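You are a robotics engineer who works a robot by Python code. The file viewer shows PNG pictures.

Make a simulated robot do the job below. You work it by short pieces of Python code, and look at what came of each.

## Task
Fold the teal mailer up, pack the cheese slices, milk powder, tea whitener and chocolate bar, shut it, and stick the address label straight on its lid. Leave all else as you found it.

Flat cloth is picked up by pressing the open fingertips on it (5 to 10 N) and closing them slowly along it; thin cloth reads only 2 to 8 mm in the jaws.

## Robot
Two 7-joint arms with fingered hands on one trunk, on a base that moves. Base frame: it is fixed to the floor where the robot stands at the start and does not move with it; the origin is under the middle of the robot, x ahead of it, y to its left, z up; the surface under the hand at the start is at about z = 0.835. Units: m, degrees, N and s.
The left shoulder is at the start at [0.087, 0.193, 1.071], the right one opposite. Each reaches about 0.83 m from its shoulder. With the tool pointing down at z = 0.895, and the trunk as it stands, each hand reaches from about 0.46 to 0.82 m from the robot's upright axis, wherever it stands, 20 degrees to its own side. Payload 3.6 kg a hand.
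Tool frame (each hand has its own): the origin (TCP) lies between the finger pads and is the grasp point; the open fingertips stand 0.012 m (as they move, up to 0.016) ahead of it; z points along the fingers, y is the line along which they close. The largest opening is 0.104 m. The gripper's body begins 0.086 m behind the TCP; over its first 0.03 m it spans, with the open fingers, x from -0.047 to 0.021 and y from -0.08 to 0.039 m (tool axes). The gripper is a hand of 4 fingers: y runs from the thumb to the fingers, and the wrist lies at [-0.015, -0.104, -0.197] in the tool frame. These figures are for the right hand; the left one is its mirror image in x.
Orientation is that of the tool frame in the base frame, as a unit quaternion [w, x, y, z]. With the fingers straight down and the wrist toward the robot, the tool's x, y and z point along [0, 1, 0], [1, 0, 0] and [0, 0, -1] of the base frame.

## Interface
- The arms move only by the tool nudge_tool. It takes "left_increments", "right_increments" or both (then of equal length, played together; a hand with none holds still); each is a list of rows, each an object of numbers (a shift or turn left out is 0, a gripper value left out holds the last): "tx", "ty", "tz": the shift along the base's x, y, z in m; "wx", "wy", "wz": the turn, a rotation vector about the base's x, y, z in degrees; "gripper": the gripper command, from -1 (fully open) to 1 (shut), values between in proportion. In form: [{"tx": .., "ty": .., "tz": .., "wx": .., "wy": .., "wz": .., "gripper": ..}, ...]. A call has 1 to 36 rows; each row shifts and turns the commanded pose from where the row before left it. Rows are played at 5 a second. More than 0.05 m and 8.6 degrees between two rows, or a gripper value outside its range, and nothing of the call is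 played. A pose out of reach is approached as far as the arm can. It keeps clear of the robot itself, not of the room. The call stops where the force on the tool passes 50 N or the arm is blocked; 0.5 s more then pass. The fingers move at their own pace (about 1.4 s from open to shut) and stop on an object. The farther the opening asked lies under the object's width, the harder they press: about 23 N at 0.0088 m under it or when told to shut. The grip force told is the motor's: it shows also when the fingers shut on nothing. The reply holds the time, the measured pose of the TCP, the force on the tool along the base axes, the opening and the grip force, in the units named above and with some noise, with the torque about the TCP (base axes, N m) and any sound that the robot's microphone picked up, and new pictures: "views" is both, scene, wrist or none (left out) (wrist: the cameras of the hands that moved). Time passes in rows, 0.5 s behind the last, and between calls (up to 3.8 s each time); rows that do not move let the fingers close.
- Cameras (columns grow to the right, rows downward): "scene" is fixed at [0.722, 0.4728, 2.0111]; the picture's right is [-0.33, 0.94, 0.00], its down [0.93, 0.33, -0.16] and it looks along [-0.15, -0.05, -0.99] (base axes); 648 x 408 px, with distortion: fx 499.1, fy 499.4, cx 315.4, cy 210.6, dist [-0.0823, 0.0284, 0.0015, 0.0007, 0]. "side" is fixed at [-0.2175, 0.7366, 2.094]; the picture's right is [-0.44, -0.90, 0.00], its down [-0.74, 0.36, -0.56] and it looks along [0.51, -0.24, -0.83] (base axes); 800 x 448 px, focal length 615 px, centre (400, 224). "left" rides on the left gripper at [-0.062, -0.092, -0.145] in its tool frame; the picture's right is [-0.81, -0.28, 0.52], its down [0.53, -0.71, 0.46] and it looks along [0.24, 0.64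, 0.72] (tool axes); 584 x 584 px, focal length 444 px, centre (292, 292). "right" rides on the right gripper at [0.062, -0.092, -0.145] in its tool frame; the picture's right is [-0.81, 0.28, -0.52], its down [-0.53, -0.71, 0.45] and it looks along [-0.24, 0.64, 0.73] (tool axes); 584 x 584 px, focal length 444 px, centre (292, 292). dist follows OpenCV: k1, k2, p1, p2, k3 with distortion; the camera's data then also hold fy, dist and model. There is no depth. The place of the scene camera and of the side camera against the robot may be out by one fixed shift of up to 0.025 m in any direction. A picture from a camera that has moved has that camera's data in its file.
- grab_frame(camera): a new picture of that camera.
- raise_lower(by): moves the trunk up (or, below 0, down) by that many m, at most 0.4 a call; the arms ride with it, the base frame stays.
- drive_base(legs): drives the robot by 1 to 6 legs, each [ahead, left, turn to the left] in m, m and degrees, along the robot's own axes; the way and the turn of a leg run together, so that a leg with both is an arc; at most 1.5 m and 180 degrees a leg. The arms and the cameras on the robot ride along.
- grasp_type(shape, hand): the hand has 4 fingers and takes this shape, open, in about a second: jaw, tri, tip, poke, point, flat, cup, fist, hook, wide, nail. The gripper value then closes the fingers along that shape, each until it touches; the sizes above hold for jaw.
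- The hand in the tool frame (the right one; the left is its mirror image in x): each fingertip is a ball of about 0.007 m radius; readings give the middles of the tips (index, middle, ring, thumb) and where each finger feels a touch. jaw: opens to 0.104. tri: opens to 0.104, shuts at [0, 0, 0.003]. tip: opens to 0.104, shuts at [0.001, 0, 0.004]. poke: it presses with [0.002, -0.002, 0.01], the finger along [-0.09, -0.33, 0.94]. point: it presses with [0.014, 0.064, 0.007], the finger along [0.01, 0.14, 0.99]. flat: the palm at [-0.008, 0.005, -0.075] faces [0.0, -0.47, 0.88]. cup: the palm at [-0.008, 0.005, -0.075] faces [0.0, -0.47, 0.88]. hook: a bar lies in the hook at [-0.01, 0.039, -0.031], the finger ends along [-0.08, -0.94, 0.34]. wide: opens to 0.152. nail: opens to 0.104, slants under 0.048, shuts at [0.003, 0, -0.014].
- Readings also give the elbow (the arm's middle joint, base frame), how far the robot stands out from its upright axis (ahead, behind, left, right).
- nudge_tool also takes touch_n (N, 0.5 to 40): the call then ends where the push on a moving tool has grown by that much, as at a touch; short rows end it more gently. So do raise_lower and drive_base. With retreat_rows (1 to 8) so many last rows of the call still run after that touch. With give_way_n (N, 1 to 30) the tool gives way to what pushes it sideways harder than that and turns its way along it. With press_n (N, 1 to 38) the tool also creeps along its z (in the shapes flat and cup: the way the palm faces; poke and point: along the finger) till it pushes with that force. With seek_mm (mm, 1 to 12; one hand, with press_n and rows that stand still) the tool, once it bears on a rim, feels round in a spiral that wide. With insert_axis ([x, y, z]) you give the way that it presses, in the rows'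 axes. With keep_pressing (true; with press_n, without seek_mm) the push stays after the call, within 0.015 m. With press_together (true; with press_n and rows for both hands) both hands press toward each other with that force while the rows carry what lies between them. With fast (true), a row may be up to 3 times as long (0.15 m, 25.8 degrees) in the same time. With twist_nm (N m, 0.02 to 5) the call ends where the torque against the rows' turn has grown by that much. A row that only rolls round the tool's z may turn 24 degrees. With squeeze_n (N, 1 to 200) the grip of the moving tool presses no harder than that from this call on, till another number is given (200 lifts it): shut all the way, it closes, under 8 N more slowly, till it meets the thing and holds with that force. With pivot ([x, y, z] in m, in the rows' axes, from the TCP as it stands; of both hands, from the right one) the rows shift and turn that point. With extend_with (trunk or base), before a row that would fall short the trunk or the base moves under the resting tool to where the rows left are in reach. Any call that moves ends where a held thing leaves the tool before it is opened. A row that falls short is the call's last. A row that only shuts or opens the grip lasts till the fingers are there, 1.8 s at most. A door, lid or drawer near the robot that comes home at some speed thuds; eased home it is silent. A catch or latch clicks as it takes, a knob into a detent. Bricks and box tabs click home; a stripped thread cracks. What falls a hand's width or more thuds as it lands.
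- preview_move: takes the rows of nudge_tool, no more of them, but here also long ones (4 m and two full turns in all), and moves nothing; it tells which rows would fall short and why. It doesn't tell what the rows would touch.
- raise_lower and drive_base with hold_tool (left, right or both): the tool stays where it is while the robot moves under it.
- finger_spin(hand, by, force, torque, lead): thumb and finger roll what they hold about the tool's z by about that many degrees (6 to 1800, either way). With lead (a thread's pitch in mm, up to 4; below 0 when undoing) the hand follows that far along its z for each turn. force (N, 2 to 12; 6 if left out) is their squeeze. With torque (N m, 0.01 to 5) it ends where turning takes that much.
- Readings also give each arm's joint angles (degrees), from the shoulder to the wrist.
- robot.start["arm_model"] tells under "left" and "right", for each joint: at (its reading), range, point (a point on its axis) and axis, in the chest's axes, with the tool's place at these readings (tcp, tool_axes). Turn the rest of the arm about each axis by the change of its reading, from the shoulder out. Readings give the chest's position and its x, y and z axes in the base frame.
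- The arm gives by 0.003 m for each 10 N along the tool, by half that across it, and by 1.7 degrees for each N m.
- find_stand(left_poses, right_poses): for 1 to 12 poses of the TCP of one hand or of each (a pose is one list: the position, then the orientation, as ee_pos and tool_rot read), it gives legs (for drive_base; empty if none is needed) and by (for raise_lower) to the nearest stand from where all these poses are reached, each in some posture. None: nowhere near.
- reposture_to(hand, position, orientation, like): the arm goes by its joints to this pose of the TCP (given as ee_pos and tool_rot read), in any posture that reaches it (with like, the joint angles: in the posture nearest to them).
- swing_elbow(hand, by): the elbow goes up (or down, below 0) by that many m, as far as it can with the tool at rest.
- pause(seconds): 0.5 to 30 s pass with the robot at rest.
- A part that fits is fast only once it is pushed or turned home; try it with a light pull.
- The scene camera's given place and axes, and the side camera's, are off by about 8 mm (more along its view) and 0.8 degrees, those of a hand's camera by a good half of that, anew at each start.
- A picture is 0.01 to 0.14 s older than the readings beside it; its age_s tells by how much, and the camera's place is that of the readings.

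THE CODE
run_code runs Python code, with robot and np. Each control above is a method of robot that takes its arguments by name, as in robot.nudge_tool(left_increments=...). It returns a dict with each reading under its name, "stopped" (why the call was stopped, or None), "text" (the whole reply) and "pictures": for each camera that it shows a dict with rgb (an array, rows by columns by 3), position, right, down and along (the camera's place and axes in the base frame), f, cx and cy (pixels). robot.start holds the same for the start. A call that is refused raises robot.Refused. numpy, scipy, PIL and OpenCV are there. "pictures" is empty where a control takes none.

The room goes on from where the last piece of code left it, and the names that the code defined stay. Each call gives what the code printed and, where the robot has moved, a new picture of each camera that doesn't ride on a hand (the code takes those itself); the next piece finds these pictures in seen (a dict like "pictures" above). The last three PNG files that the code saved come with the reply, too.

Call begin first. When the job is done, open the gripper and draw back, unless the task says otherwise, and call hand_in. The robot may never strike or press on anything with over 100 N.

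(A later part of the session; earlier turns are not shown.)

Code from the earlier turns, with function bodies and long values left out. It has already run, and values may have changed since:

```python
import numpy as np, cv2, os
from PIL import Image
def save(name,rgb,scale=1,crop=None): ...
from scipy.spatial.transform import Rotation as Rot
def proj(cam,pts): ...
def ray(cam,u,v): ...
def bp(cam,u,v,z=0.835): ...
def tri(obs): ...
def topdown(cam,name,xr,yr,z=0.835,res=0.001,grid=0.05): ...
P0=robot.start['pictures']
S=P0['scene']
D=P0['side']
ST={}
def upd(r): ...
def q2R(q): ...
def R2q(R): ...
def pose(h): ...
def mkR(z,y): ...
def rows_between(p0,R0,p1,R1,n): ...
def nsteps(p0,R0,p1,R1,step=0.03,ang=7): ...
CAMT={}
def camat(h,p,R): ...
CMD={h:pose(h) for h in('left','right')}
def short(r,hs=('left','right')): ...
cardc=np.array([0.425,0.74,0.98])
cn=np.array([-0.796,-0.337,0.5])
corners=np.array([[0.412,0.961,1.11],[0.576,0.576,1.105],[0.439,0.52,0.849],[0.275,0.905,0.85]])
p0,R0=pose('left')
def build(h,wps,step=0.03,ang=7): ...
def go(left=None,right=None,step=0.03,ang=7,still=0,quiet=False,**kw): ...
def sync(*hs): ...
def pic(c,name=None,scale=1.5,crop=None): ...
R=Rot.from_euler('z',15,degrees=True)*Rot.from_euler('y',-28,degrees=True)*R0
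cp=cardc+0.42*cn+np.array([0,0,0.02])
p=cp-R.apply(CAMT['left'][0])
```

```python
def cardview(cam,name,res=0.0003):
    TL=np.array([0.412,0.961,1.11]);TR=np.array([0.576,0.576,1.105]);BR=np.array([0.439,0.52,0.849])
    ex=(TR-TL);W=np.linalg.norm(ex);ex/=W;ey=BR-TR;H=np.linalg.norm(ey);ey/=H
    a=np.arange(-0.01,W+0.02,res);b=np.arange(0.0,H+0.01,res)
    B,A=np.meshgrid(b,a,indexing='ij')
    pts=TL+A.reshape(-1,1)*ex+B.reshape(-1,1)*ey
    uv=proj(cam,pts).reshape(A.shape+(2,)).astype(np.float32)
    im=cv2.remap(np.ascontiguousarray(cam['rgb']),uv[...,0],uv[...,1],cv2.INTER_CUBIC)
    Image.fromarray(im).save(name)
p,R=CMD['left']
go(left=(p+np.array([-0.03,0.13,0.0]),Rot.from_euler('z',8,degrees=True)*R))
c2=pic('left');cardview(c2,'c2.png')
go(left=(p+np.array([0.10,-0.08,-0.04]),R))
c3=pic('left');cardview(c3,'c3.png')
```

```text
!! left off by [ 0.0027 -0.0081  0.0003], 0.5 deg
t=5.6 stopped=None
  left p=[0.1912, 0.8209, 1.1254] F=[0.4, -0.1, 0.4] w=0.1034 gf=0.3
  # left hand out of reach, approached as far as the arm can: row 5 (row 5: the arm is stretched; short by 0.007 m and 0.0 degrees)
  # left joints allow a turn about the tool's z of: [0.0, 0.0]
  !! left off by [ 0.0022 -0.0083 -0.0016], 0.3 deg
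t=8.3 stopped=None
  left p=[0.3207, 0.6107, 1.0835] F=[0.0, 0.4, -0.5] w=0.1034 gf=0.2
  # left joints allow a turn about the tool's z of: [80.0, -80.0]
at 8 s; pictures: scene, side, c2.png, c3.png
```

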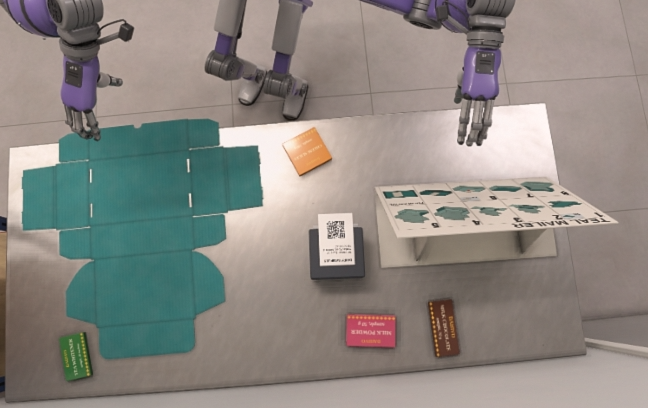

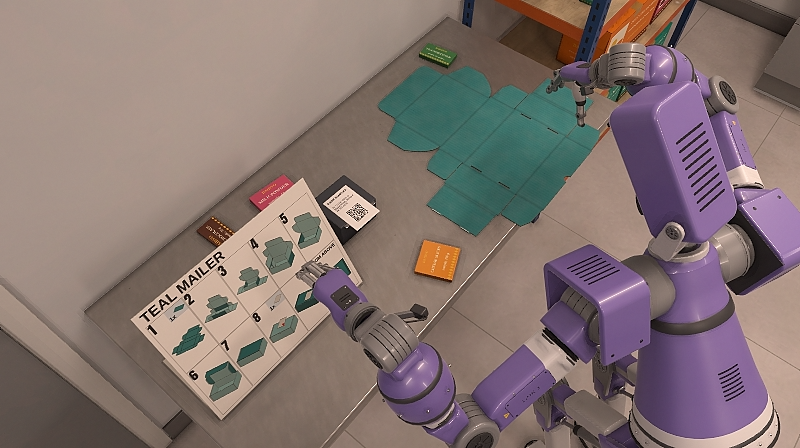

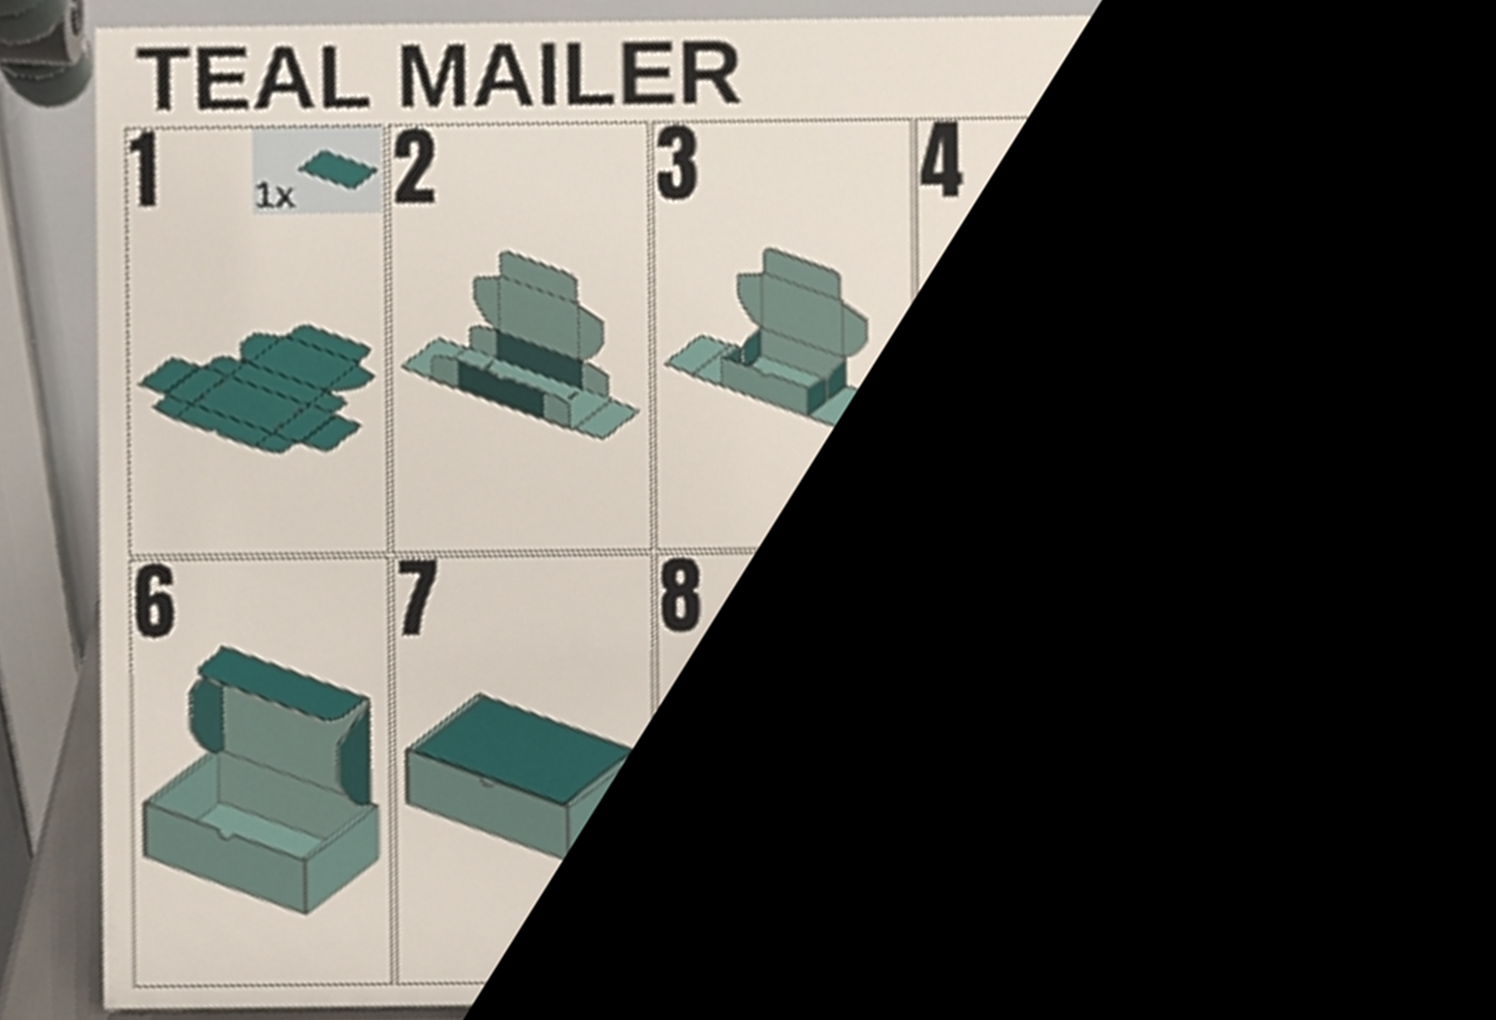

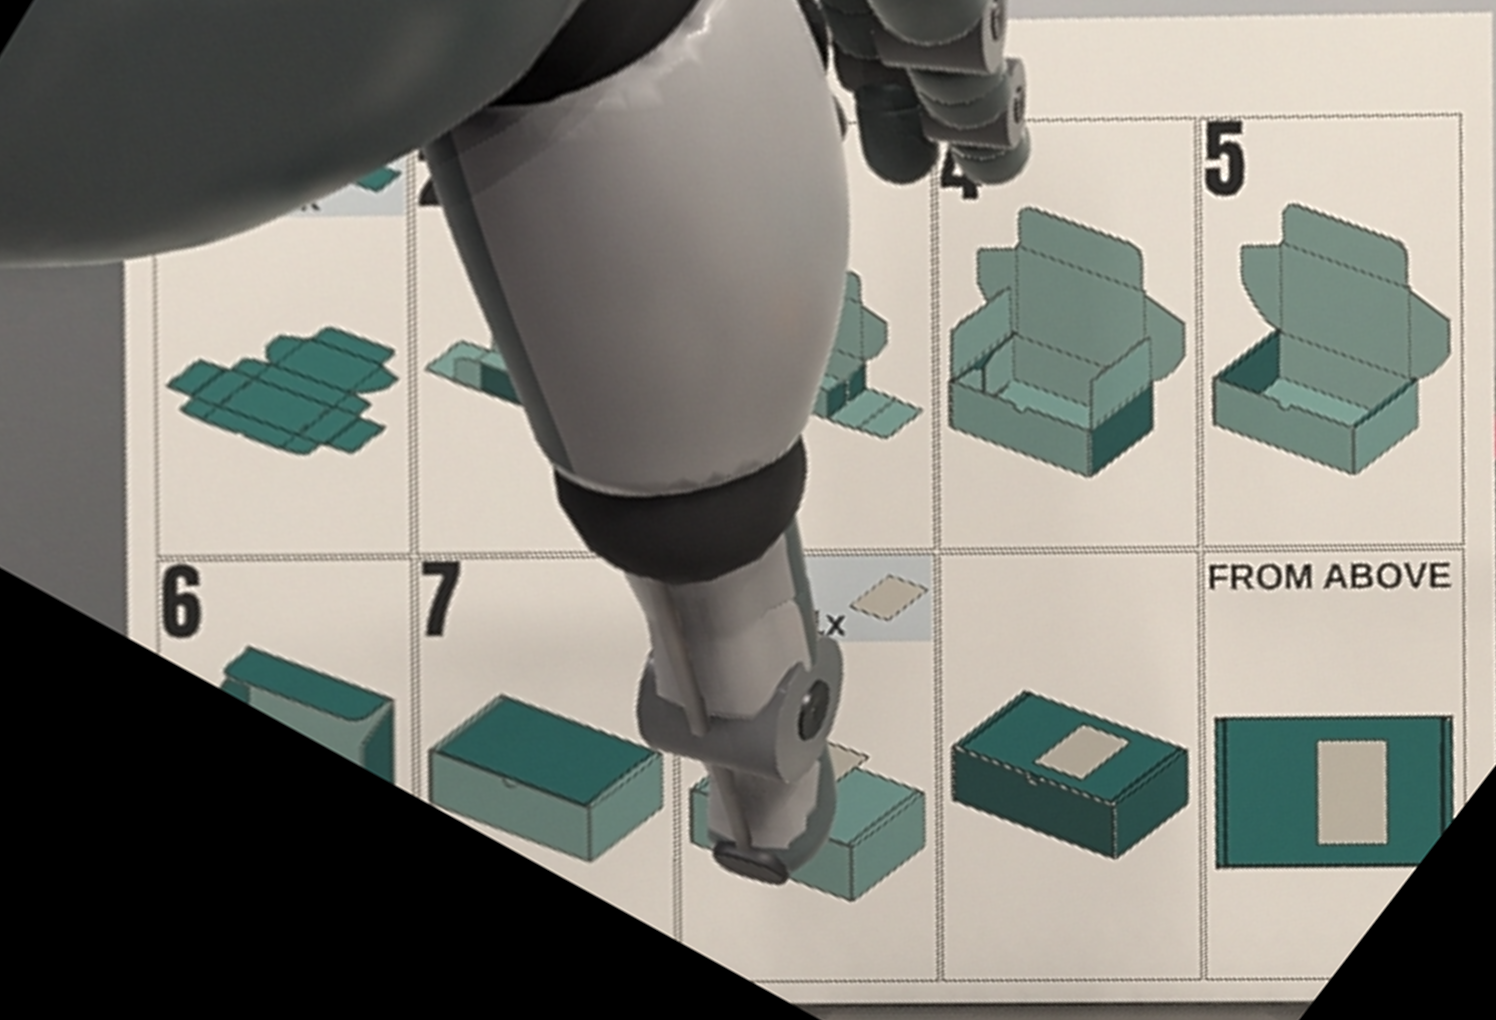

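```python
sync()
TH=np.radians(25.0)
RD=mkR([0,0,-1],[1,0,0])
go(left=(np.array([0.40,0.33,1.10]),RD))
ca=pic('left','a.png')
go(right=(np.array([0.46,-0.22,1.10]),Rot.from_euler('z',-20,degrees=True)*Rot.from_euler('y',-25,degrees=True)*RD))
cb=pic('right','b.png')
save('side_z.png',pic('side')['rgb'],2.5,(380,0,800,260))
```

```text
t=10.9 stopped=None
  left p=[0.3976, 0.3301, 1.1011] F=[0.1, -0.7, -1.0] w=0.1034 gf=0.0
  # left joints allow a turn about the tool's z of: [150.0, -130.0]
t=12.6 stopped=None
  right p=[0.46, -0.2207, 1.0988] F=[0.1, 0.1, 0.1] w=0.1035 gf=0.1
  # right joints allow a turn about the tool's z of: [20.0, -60.0]
at 13 s; pictures: scene, side, a.png, b.png, side_z.png
```

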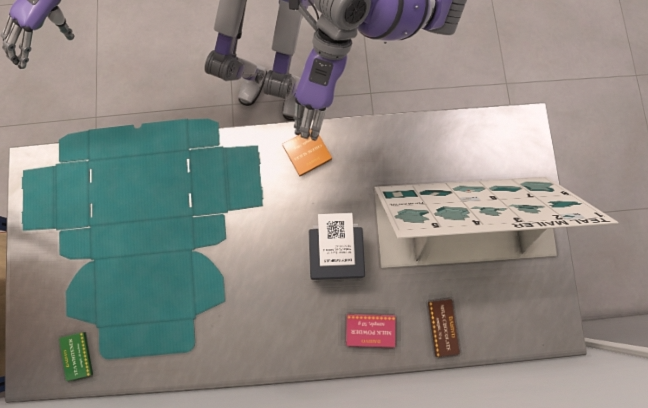

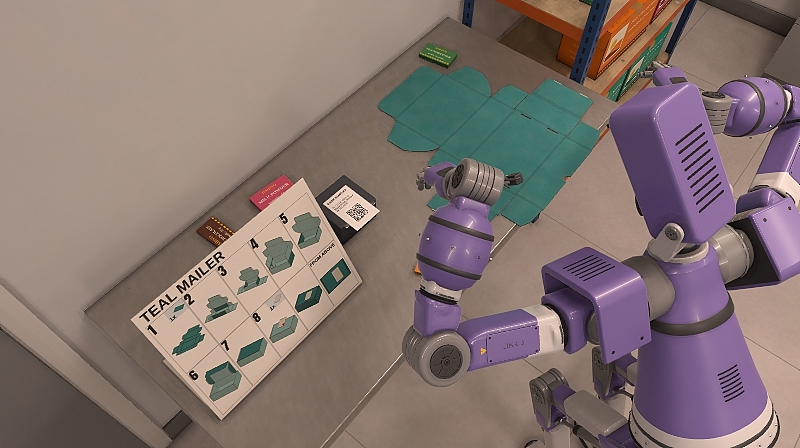

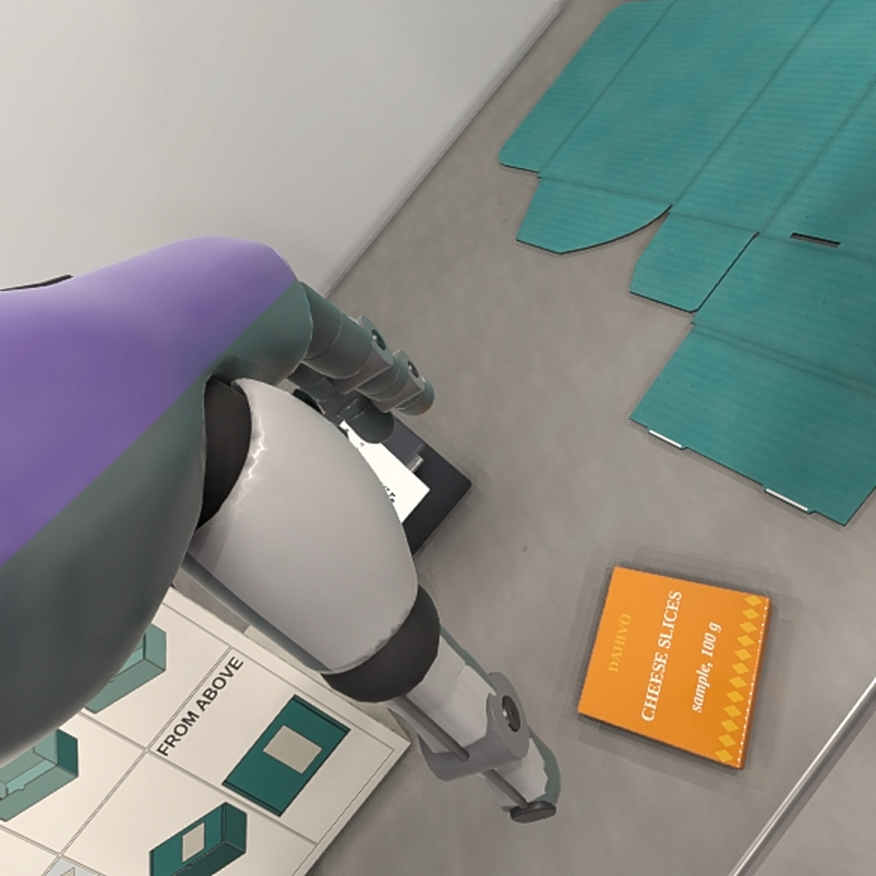

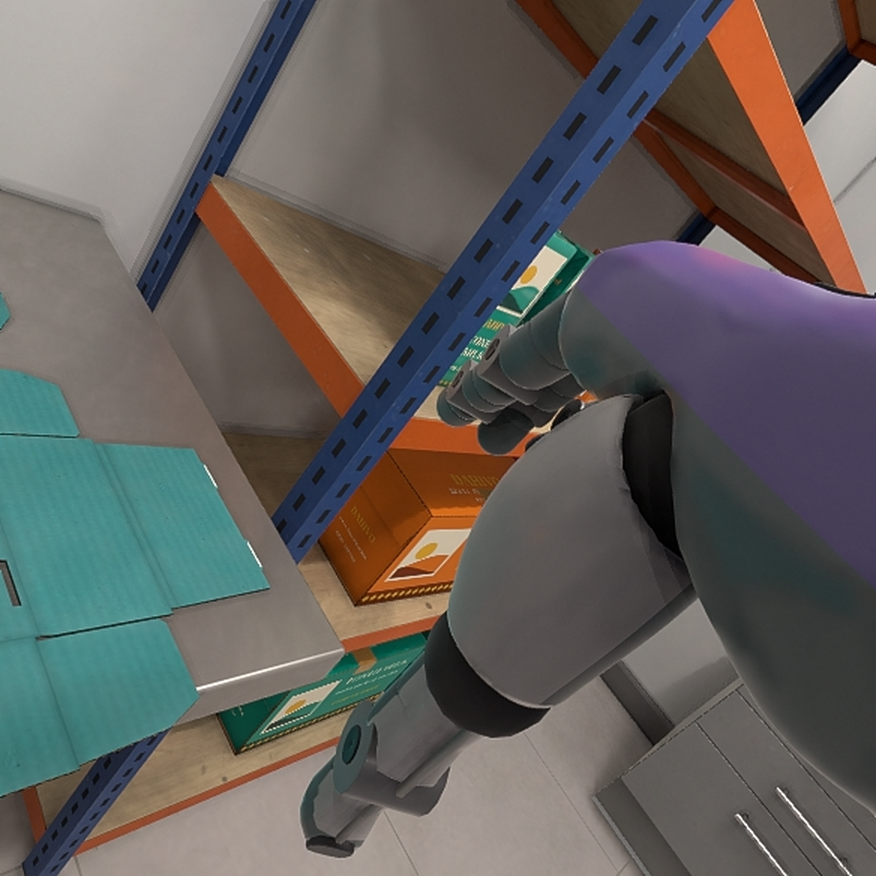

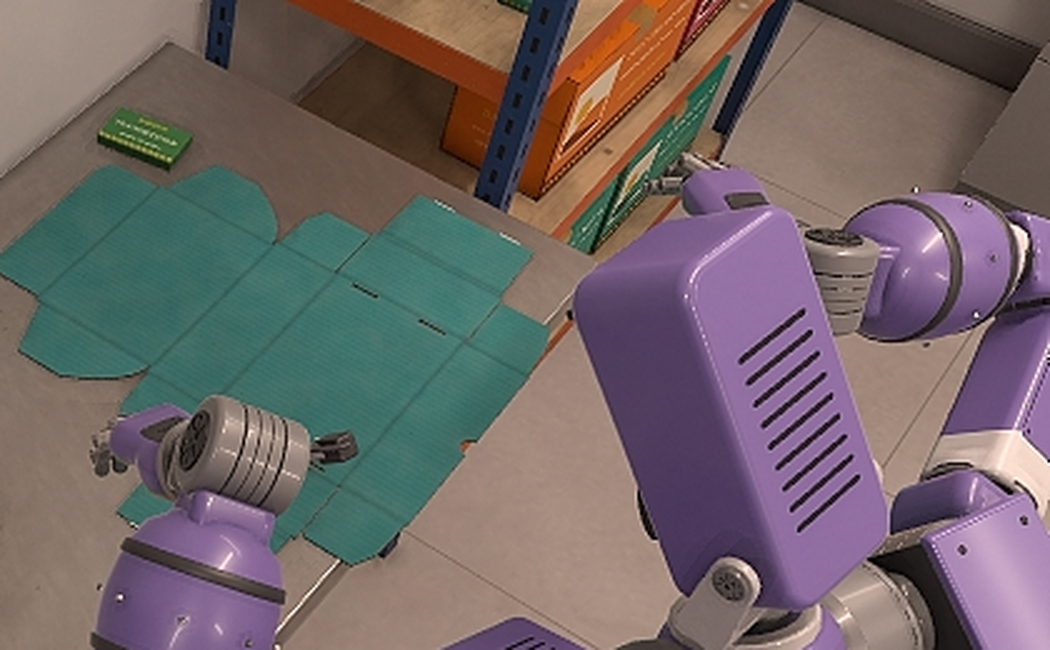

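```python
go(right=(np.array([0.46,-0.18,1.08]),RD),left=(np.array([0.46,0.18,1.08]),RD))
r=upd(robot.drive_base(legs=[[-0.03,0,25.1],[0.0,-0.285,0]]));print(r['text']);sync()
```

```text
t=14.3 stopped=None
  left p=[0.4584, 0.1792, 1.0821] F=[0.2, -0.1, -0.1] w=0.1034 gf=0.0
  right p=[0.4606, -0.1803, 1.0789] F=[-0.1, -0.1, -0.1] w=0.1037 gf=0.0
  # left joints allow a turn about the tool's z of: [150.0, -70.0]
  # right joints allow a turn about the tool's z of: [60.0, -50.0]
time: 18.5
left_ee_pos: [0.432, 0.0902, 1.0826]
left_tool_rot: [0.001, 0.539, 0.843, -0.001]
left_wrist_force: [0.7, -0.4, 0.1]
left_wrist_torque: [0.0, 0.01, 0.0]
left_grip_width: 0.1034
left_finger_force: 0.1
left_shape: jaw
left_fingertips: [[-0.0058, 0.0579, 0.003], [0.0107, 0.059, 0.0035], [0.0279, 0.0595, 0.0001], [-0.0003, -0.0582, 0.0015]]
left_joint angles: [-11.1, 121.8, 82.1, 122.8, 92.6, -86.5, 64.3]
left_elbow: [0.1044, 0.2305, 1.2001]
right_ee_pos: [0.5862, -0.2365, 1.0796]
right_tool_rot: [-0.002, 0.538, 0.843, 0.001]
right_wrist_force: [0.6, 0.4, 0.6]
right_wrist_torque: [0.01, 0.0, -0.03]
right_grip_width: 0.1037
right_finger_force: 0.0
right_shape: jaw
right_fingertips: [[0.0061, 0.058, 0.003], [-0.0114, 0.0598, 0.0038], [-0.0274, 0.0598, -0.0008], [0.0009, -0.059, 0.0016]]
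right_joint angles: [145.9, 56.8, -71.4, 122.6, -93.9, 99.1, -115.7]
right_elbow: [0.5159, -0.5522, 1.1488]
trunk travel left (down, up): [-0.301, 0.236]
robot x, y, heading: [0.0951, -0.2657, 24.9]
stands out: [0.537, 0.284, 0.507, 0.508]
chest position: [0.1558, -0.2376, 1.0813]
chest axes: [[0.7503, 0.3476, -0.5624], [-0.4201, 0.9075, 0.0004], [0.5105, 0.236, 0.8269]]
at 19 s; pictures: scene, side
```

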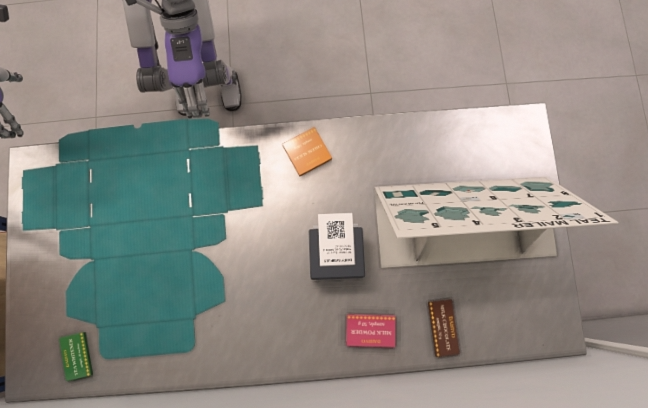

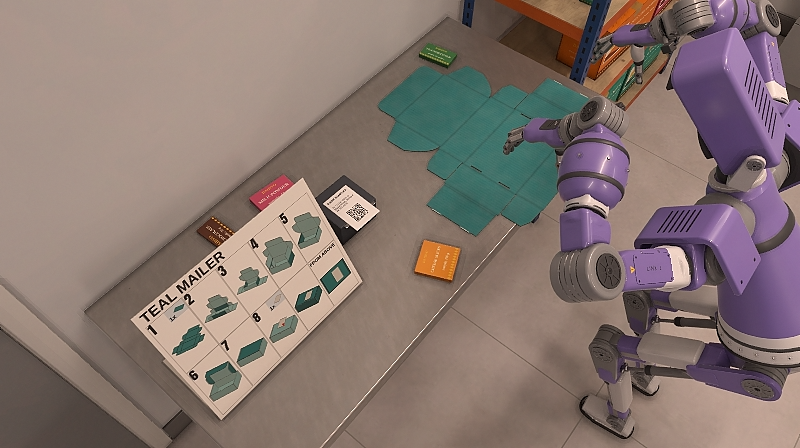

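```python
O=np.array([0.636,-0.022,0.835]);RT=Rot.from_euler('z',25.0,degrees=True)
def W(p): return O+RT.apply(np.array(p,float))
def Tt(p): return RT.inv().apply(np.array(p,float)-O)
def rz(a): return Rot.from_euler('z',a,degrees=True)
def ry(a): return Rot.from_euler('y',a,degrees=True)
def rx(a): return Rot.from_euler('x',a,degrees=True)
def ori(yaw=0,pitch=0,roll=0):
    # table-frame tool orientation: pitch>0 tips the fingers ahead, roll>0 tips them to the left, then yaw
    return rz(yaw)*rx(roll)*ry(-pitch)*RD
def TP(p,R,g=None): return (W(p) if p is not None else None,RT*R if R is not None else None,g)
def tpose(h):
    p,R=pose(h);return Tt(p),RT.inv()*R
def tcmd(h):
    p,R=CMD[h];return Tt(p),RT.inv()*R
def short(r,hs=('left','right')):
    s='t=%.1f stopped=%s'%(r.get('time',-1),r.get('stopped'))
    for h in hs:
        if h+'_ee_pos' in r:
            F=RT.inv().apply(r.get(h+'_mean force',r[h+'_wrist_force']))
            s+='\n  %s T=%s F=%s w=%.4f gf=%.1f'%(h,Tt(r[h+'_ee_pos']).round(4),F.round(1),r[h+'_grip_width'],r[h+'_finger_force'])
    known=('time','left_','right_','trunk travel','robot x','stands out','chest ','left joints allow','right joints allow')
    for ln in r['text'].split('\n'):
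        if ln and (not ln.startswith(known) or 'touch' in ln): s+='\n  # '+ln
    print(s)
def camT(c):
    d=dict(c);d['position']=Tt(c['position'])
    for k in('right','down','along'): d[k]=RT.inv().apply(c[k])
    return d
CAL=[]
def calshot(h):
    robot.pause(seconds=0.5)
    c=pic(h);CAL.append((h,c));return c
for (pl,ol),(pr,orr) in [(([-0.08,0.17,0.22],ori(0)),([-0.08,-0.17,0.22],ori(0))),
                         (([-0.02,0.12,0.16],ori(-30,-10)),([-0.02,-0.12,0.16],ori(30,-10))),
                         (([0.10,0.18,0.20],ori(-45,-10)),([0.10,-0.14,0.20],ori(30,-10))),
                         (([-0.12,0.12,0.13],ori(-10,15)),([-0.12,-0.12,0.13],ori(10,15)))]:
    go(left=TP(pl,ol),right=TP(pr,orr));sync()
    calshot('left');calshot('right')
def montage(ims,name,cols=2,scale=1):
    rows=[np.hstack(ims[i:i+cols]+[np.zeros_like(ims[0])]*(cols-len(ims[i:i+cols]))) for i in range(0,len(ims),cols)]
    save(name,np.vstack(rows),scale)
montage([c['rgb'] for h,c in CAL[:4]],'m1.png');montage([c['rgb'] for h,c in CAL[4:]],'m2.png')
print(ST['left_joint angles'],ST['right_joint angles'])
```

```text
t=19.6 stopped=None
  left T=[-0.0798  0.1685  0.2181] F=[-0.4 -0.3 -0.3] w=0.1034 gf=0.1
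  right T=[-0.0793 -0.1692  0.2192] F=[ 0.2 -0.1  0. ] w=0.1037 gf=0.0
t=22.1 stopped=None
  left T=[-0.0216  0.1211  0.1613] F=[-0.2  0.7  0.3] w=0.1034 gf=0.0
  right T=[-0.0209 -0.1208  0.1621] F=[-0.5 -0.3 -0.7] w=0.1037 gf=0.0
  !! left off by [-0.0388 -0.0472 -0.0165], 7.5 deg
  !! right off by [-0.0501 -0.013  -0.017 ], 0.1 deg
t=24.4 stopped=None
  left T=[0.0449 0.1536 0.1835] F=[-1.2  0.1  0. ] w=0.1034 gf=0.0
  right T=[ 0.0491 -0.1306  0.183 ] F=[-0.4 -0.5  0.4] w=0.1037 gf=0.0
  # left hand out of reach, approached as far as the arm can: row 3 (row 3: joint 2 at its end (1 is at the shoulder); short by 0.01 m and 1.0 degrees)
  # right hand out of reach, approached as far as the arm can: row 3 (row 3: joint 7 at its end (1 is at the shoulder); short by 0.004 m and 0.0 degrees)
t=27.1 stopped=None
  left T=[-0.1202  0.1219  0.1291] F=[ 0.3 -0.6 -0.8] w=0.1034 gf=0.1
  right T=[-0.1206 -0.1209  0.1286] F=[0.8 0.2 0.1] w=0.1037 gf=0.2
[-42.4, 122.6, 88.7, 142.3, 51.2, -78.4, 80.1] [128.1, 60.5, -80.8, 142.6, -128.7, 80.0, -105.6]
at 28 s; pictures: scene, side, m1.png, m2.png
```

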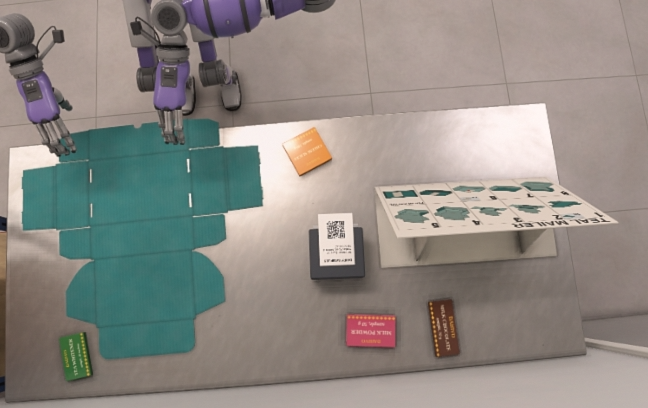

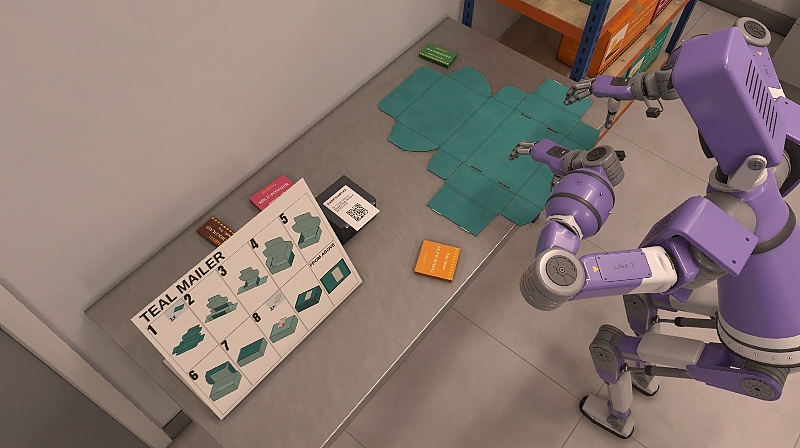

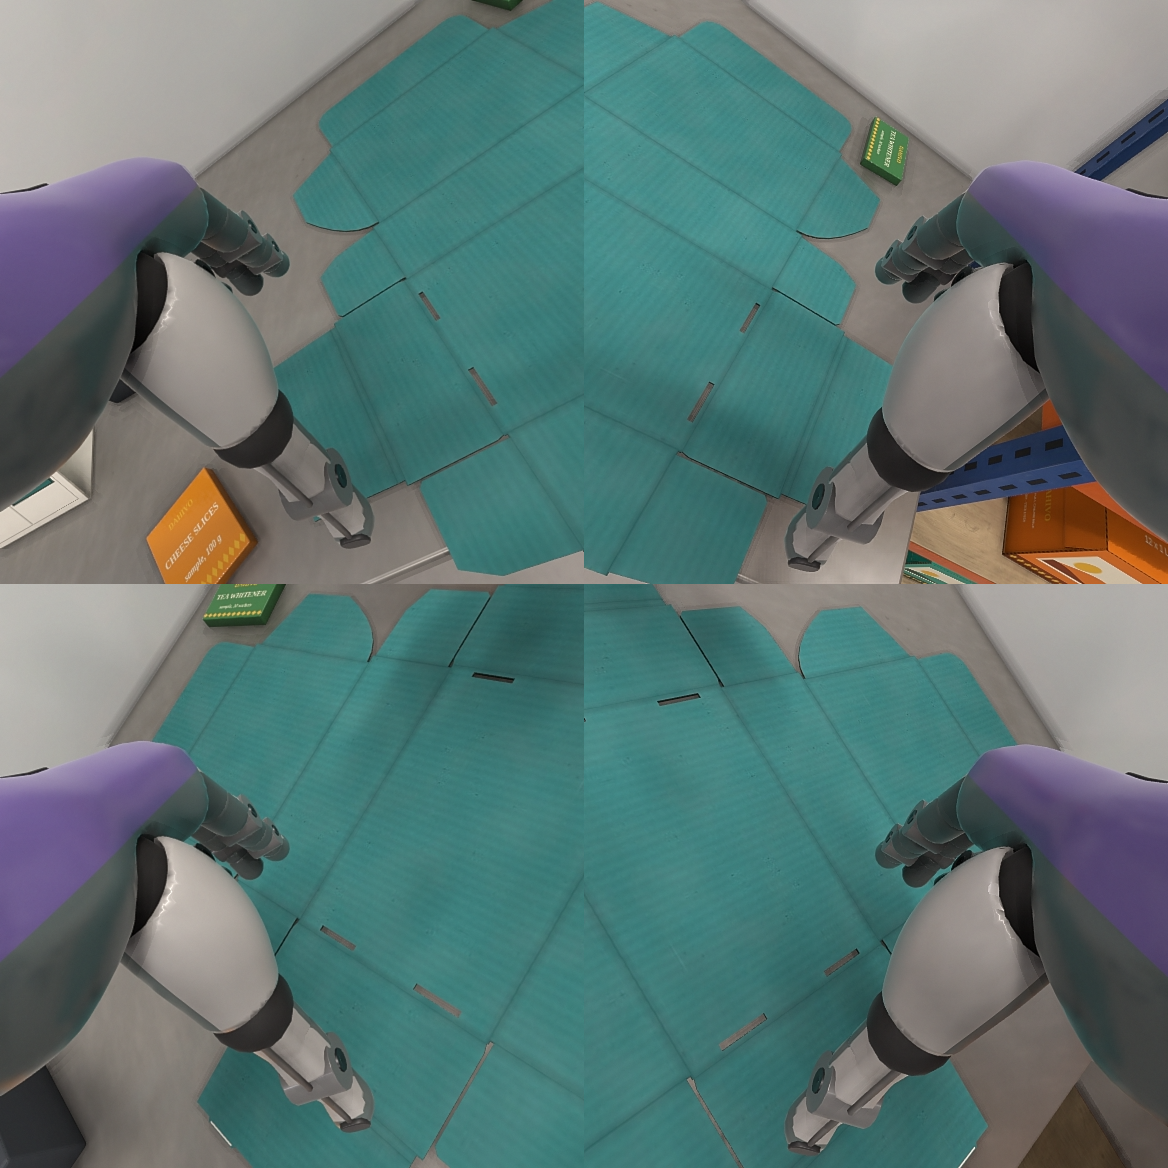

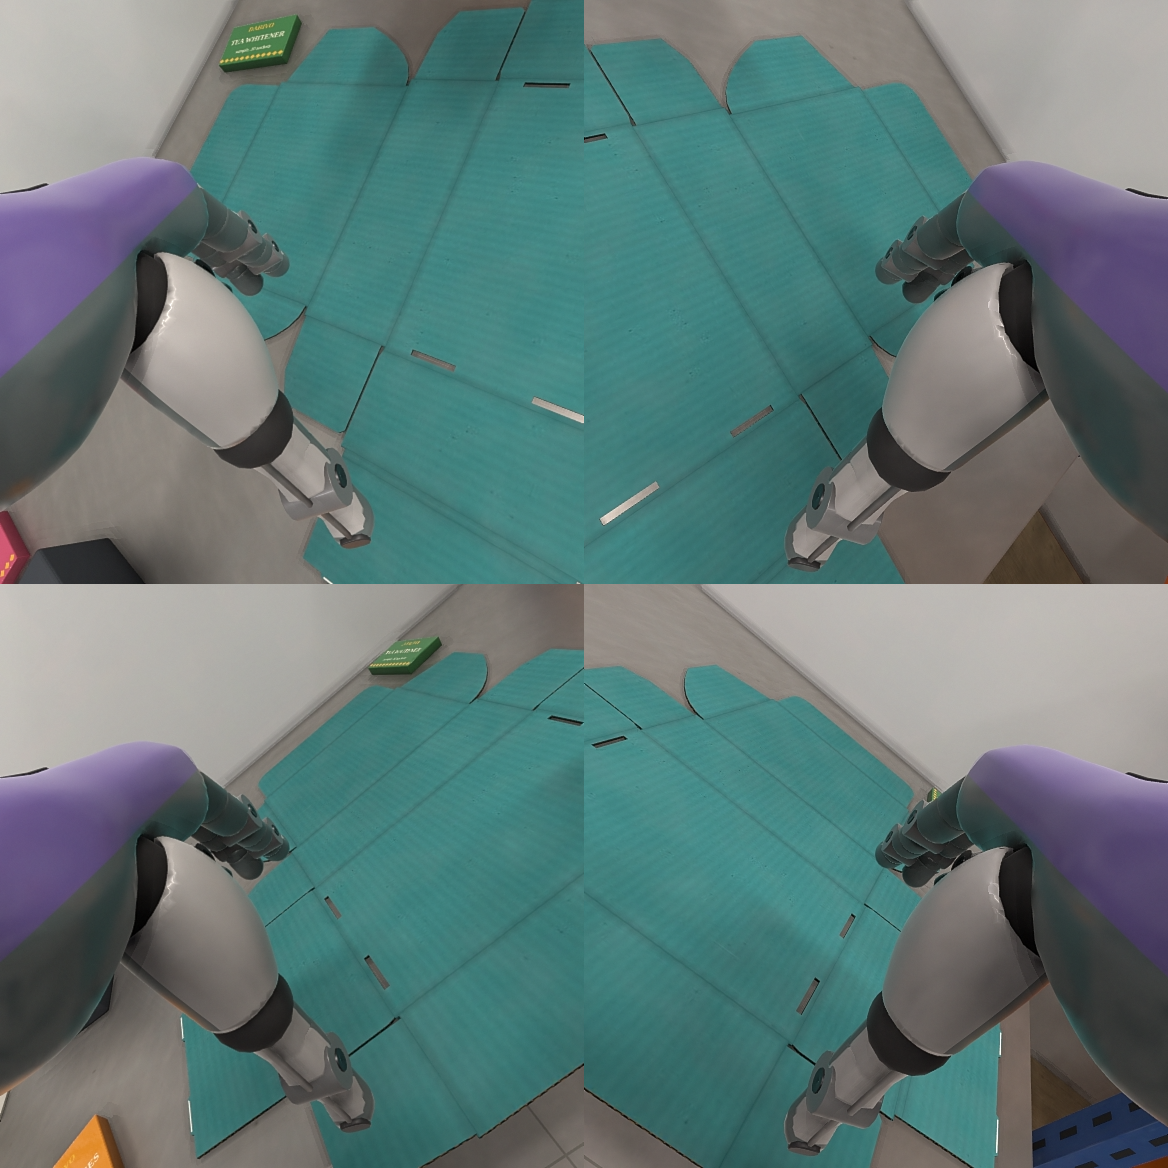

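```python
from scipy.optimize import least_squares
ob=[dict(LB=(429.5,305.5),LF=(482.5,386),cBL=(405,278.5),cFL=(508,436),wL=(378,223)),
dict(RB=(166,317.5),RF=(117,401.5),cBR=(189,289),cFR=(97,453),wR=(213,232)),
dict(RB=(493.5,94),LB=(338,353.5),LF=(437.5,416.5),cBR=(450.5,82),cBL=(297,335),cFL=(491,459),wR=(369,77)),
dict(LB=(95,115.5),RB=(258,378.5),RF=(159,447.5),cBL=(138,101),cBR=(299,356),cFR=(106,494),wL=(220,93)),
dict(RB=(547,85.5),LB=(433.5,360.5),cBR=(498,79),cBL=(382,346),wR=(408,84),wL=(306,307)),
dict(RB=(168,421),RF=(45,503.5),cBL=(50,125),cBR=(218,395),wL=(146,113),wR=(287,337)),
dict(RB=(566,136),LB=(332.5,324),LF=(376.5,388),cBL=(314,304),cFL=(399,434),cBR=(533,125),wR=(471,118)),
dict(LB=(25.5,157),RB=(264,342),RF=(224,412),cBL=(57,144),cBR=(280,320),cFR=(206,461),wL=(118,134))]
views=[(h,c,o) for (h,c),o in zip(CAL,ob)]
sc=dict(LB=(887,486),LF=(923,565),RB=(1108,382),RF=(1144,461),cBL=(866,452),cFL=(937,604),cBR=(1095,343),cFR=(1165,495),wL=(836,376),wR=(1054,273))
sd=dict(LB=(393,478),LF=(431,557),RB=(614,372),RF=(650,451),cBL=(372,444),cBR=(601,334),wL=(344,369),wR=(560,265))
so={k:tuple(proj(S,[1.1-v[1]*.001,1.0-v[0]*.001,0.835])[0]) for k,v in sc.items()}
do={k:tuple(proj(D,[1.1-v[1]*.001,0.5-v[0]*.001,0.835])[0]) for k,v in sd.items()}
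for n,a,b in [('TL',(619,222),(131,318)),('TR',(397,237),(303,178)),('BR',(375,187),(362,281)),('lab1',(319,213),(380,211)),('lab2',(352,213),(357,231)),('lab3',(355,265),(323,203)),('lab4',(320,266),(346,185))]:
    so[n]=a;do[n]=b
views+=[('scene',S,so),('side',D,do)]
names=sorted({k for v in views for k in v[2]})
def corr(c,x):
    M=np.stack([c['right'],c['down'],c['along']],1);d=dict(c)
    d['position']=c['position']+M@x[:3];M2=M@Rot.from_rotvec(x[3:6]).as_matrix()
    d['right'],d['down'],d['along']=M2[:,0],M2[:,1],M2[:,2];return d
cams=['left','right','scene','side']
X0=np.array([tri([(c,*o[n]) for h,c,o in views if n in o])[0] for n in names])
flat=[i for i,n in enumerate(names) if n in sc]
def res(x):
    cc=x[:24].reshape(4,6);pp=x[24:24+48].reshape(8,6);X=x[72:].reshape(-1,3);out=[]
    for i,(h,c,o) in enumerate(views):
        c2=corr(c,cc[cams.index(h)])
        if i<8: c2=corr(c2,pp[i])
        out.append(((proj(c2,X[[names.index(n) for n in o]])-np.array(list(o.values())))/0.8).ravel())
    out.append((cc[:2]/np.array([.003]*3+[.006]*3)).ravel());out.append((cc[2:]/np.array([.015]*3+[.012]*3)).ravel())
    out.append((pp/np.array([.0004]*3+[.0012]*3)).ravel())
    out.append((X[flat,2]-X[flat,2].mean())/0.0007)
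    return np.concatenate(out)
sol=least_squares(res,np.concatenate([np.zeros(72),X0.ravel()]),x_scale=0.01,loss='soft_l1')
CC=dict(zip(cams,sol.x[:24].reshape(4,6)));print({k:v.round(4) for k,v in CC.items()},np.sqrt(np.mean(sol.fun**2)))
X=sol.x[72:].reshape(-1,3)
for n,x in zip(names,X): print(n,Tt(x).round(4))
def fix(h,c): return camT(corr(c,CC[h]))
zb=Tt(X[flat].mean(0))[2]
ims=[topdown(fix(h,c),None,(-0.2,0.45),(-0.35,0.35),z=zb,res=0.0006,grid=0) for h,c in CAL]
_=topdown(fix('scene',S),'td.png',(-0.2,0.5),(-0.4,0.4),z=zb,res=0.0006)
_=topdown(fix('right',P0['right']),'td2.png',(-0.2,0.5),(-0.4,0.4),z=zb,res=0.0006)
_=topdown(fix('left',ca),'td3.png',(-0.2,0.5),(-0.1,0.7),z=zb,res=0.0006)
```

```text
{'left': array([-0.0008,  0.0016, -0.0043, -0.0055, -0.0015, -0.0013]), 'right': array([0.0037, 0.0028, 0.0014, 0.0012, 0.002 , 0.0031]), 'scene': array([-0.0146,  0.0044, -0.    ,  0.0011, -0.0052, -0.0039]), 'side': array([ 0.004 , -0.0054, -0.0029,  0.001 ,  0.002 , -0.0001])} 0.44843397217133835
BR [0.0515 0.5578 0.0038]
LB [0.0394 0.1115 0.0029]
LF [-0.0472  0.1107  0.0029]
RB [ 0.0417 -0.1331  0.003 ]
RF [-0.0454 -0.1337  0.0031]
TL [0.2141 0.974  0.2677]
TR [0.2015 0.5519 0.2636]
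cBL [0.0801 0.1165 0.0029]
cBR [ 0.0827 -0.1372  0.0031]
cFL [-0.0873  0.1149  0.0029]
cFR [-0.0846 -0.1393  0.0029]
lab1 [0.1134 0.4166 0.0763]
lab2 [0.12   0.4908 0.0713]
lab3 [0.2355 0.4842 0.0745]
lab4 [0.2304 0.4075 0.0722]
wL [0.1614 0.1098 0.0028]
wR [ 0.1635 -0.129   0.0029]
at 28 s; pictures: td.png, td2.png, td3.png
```

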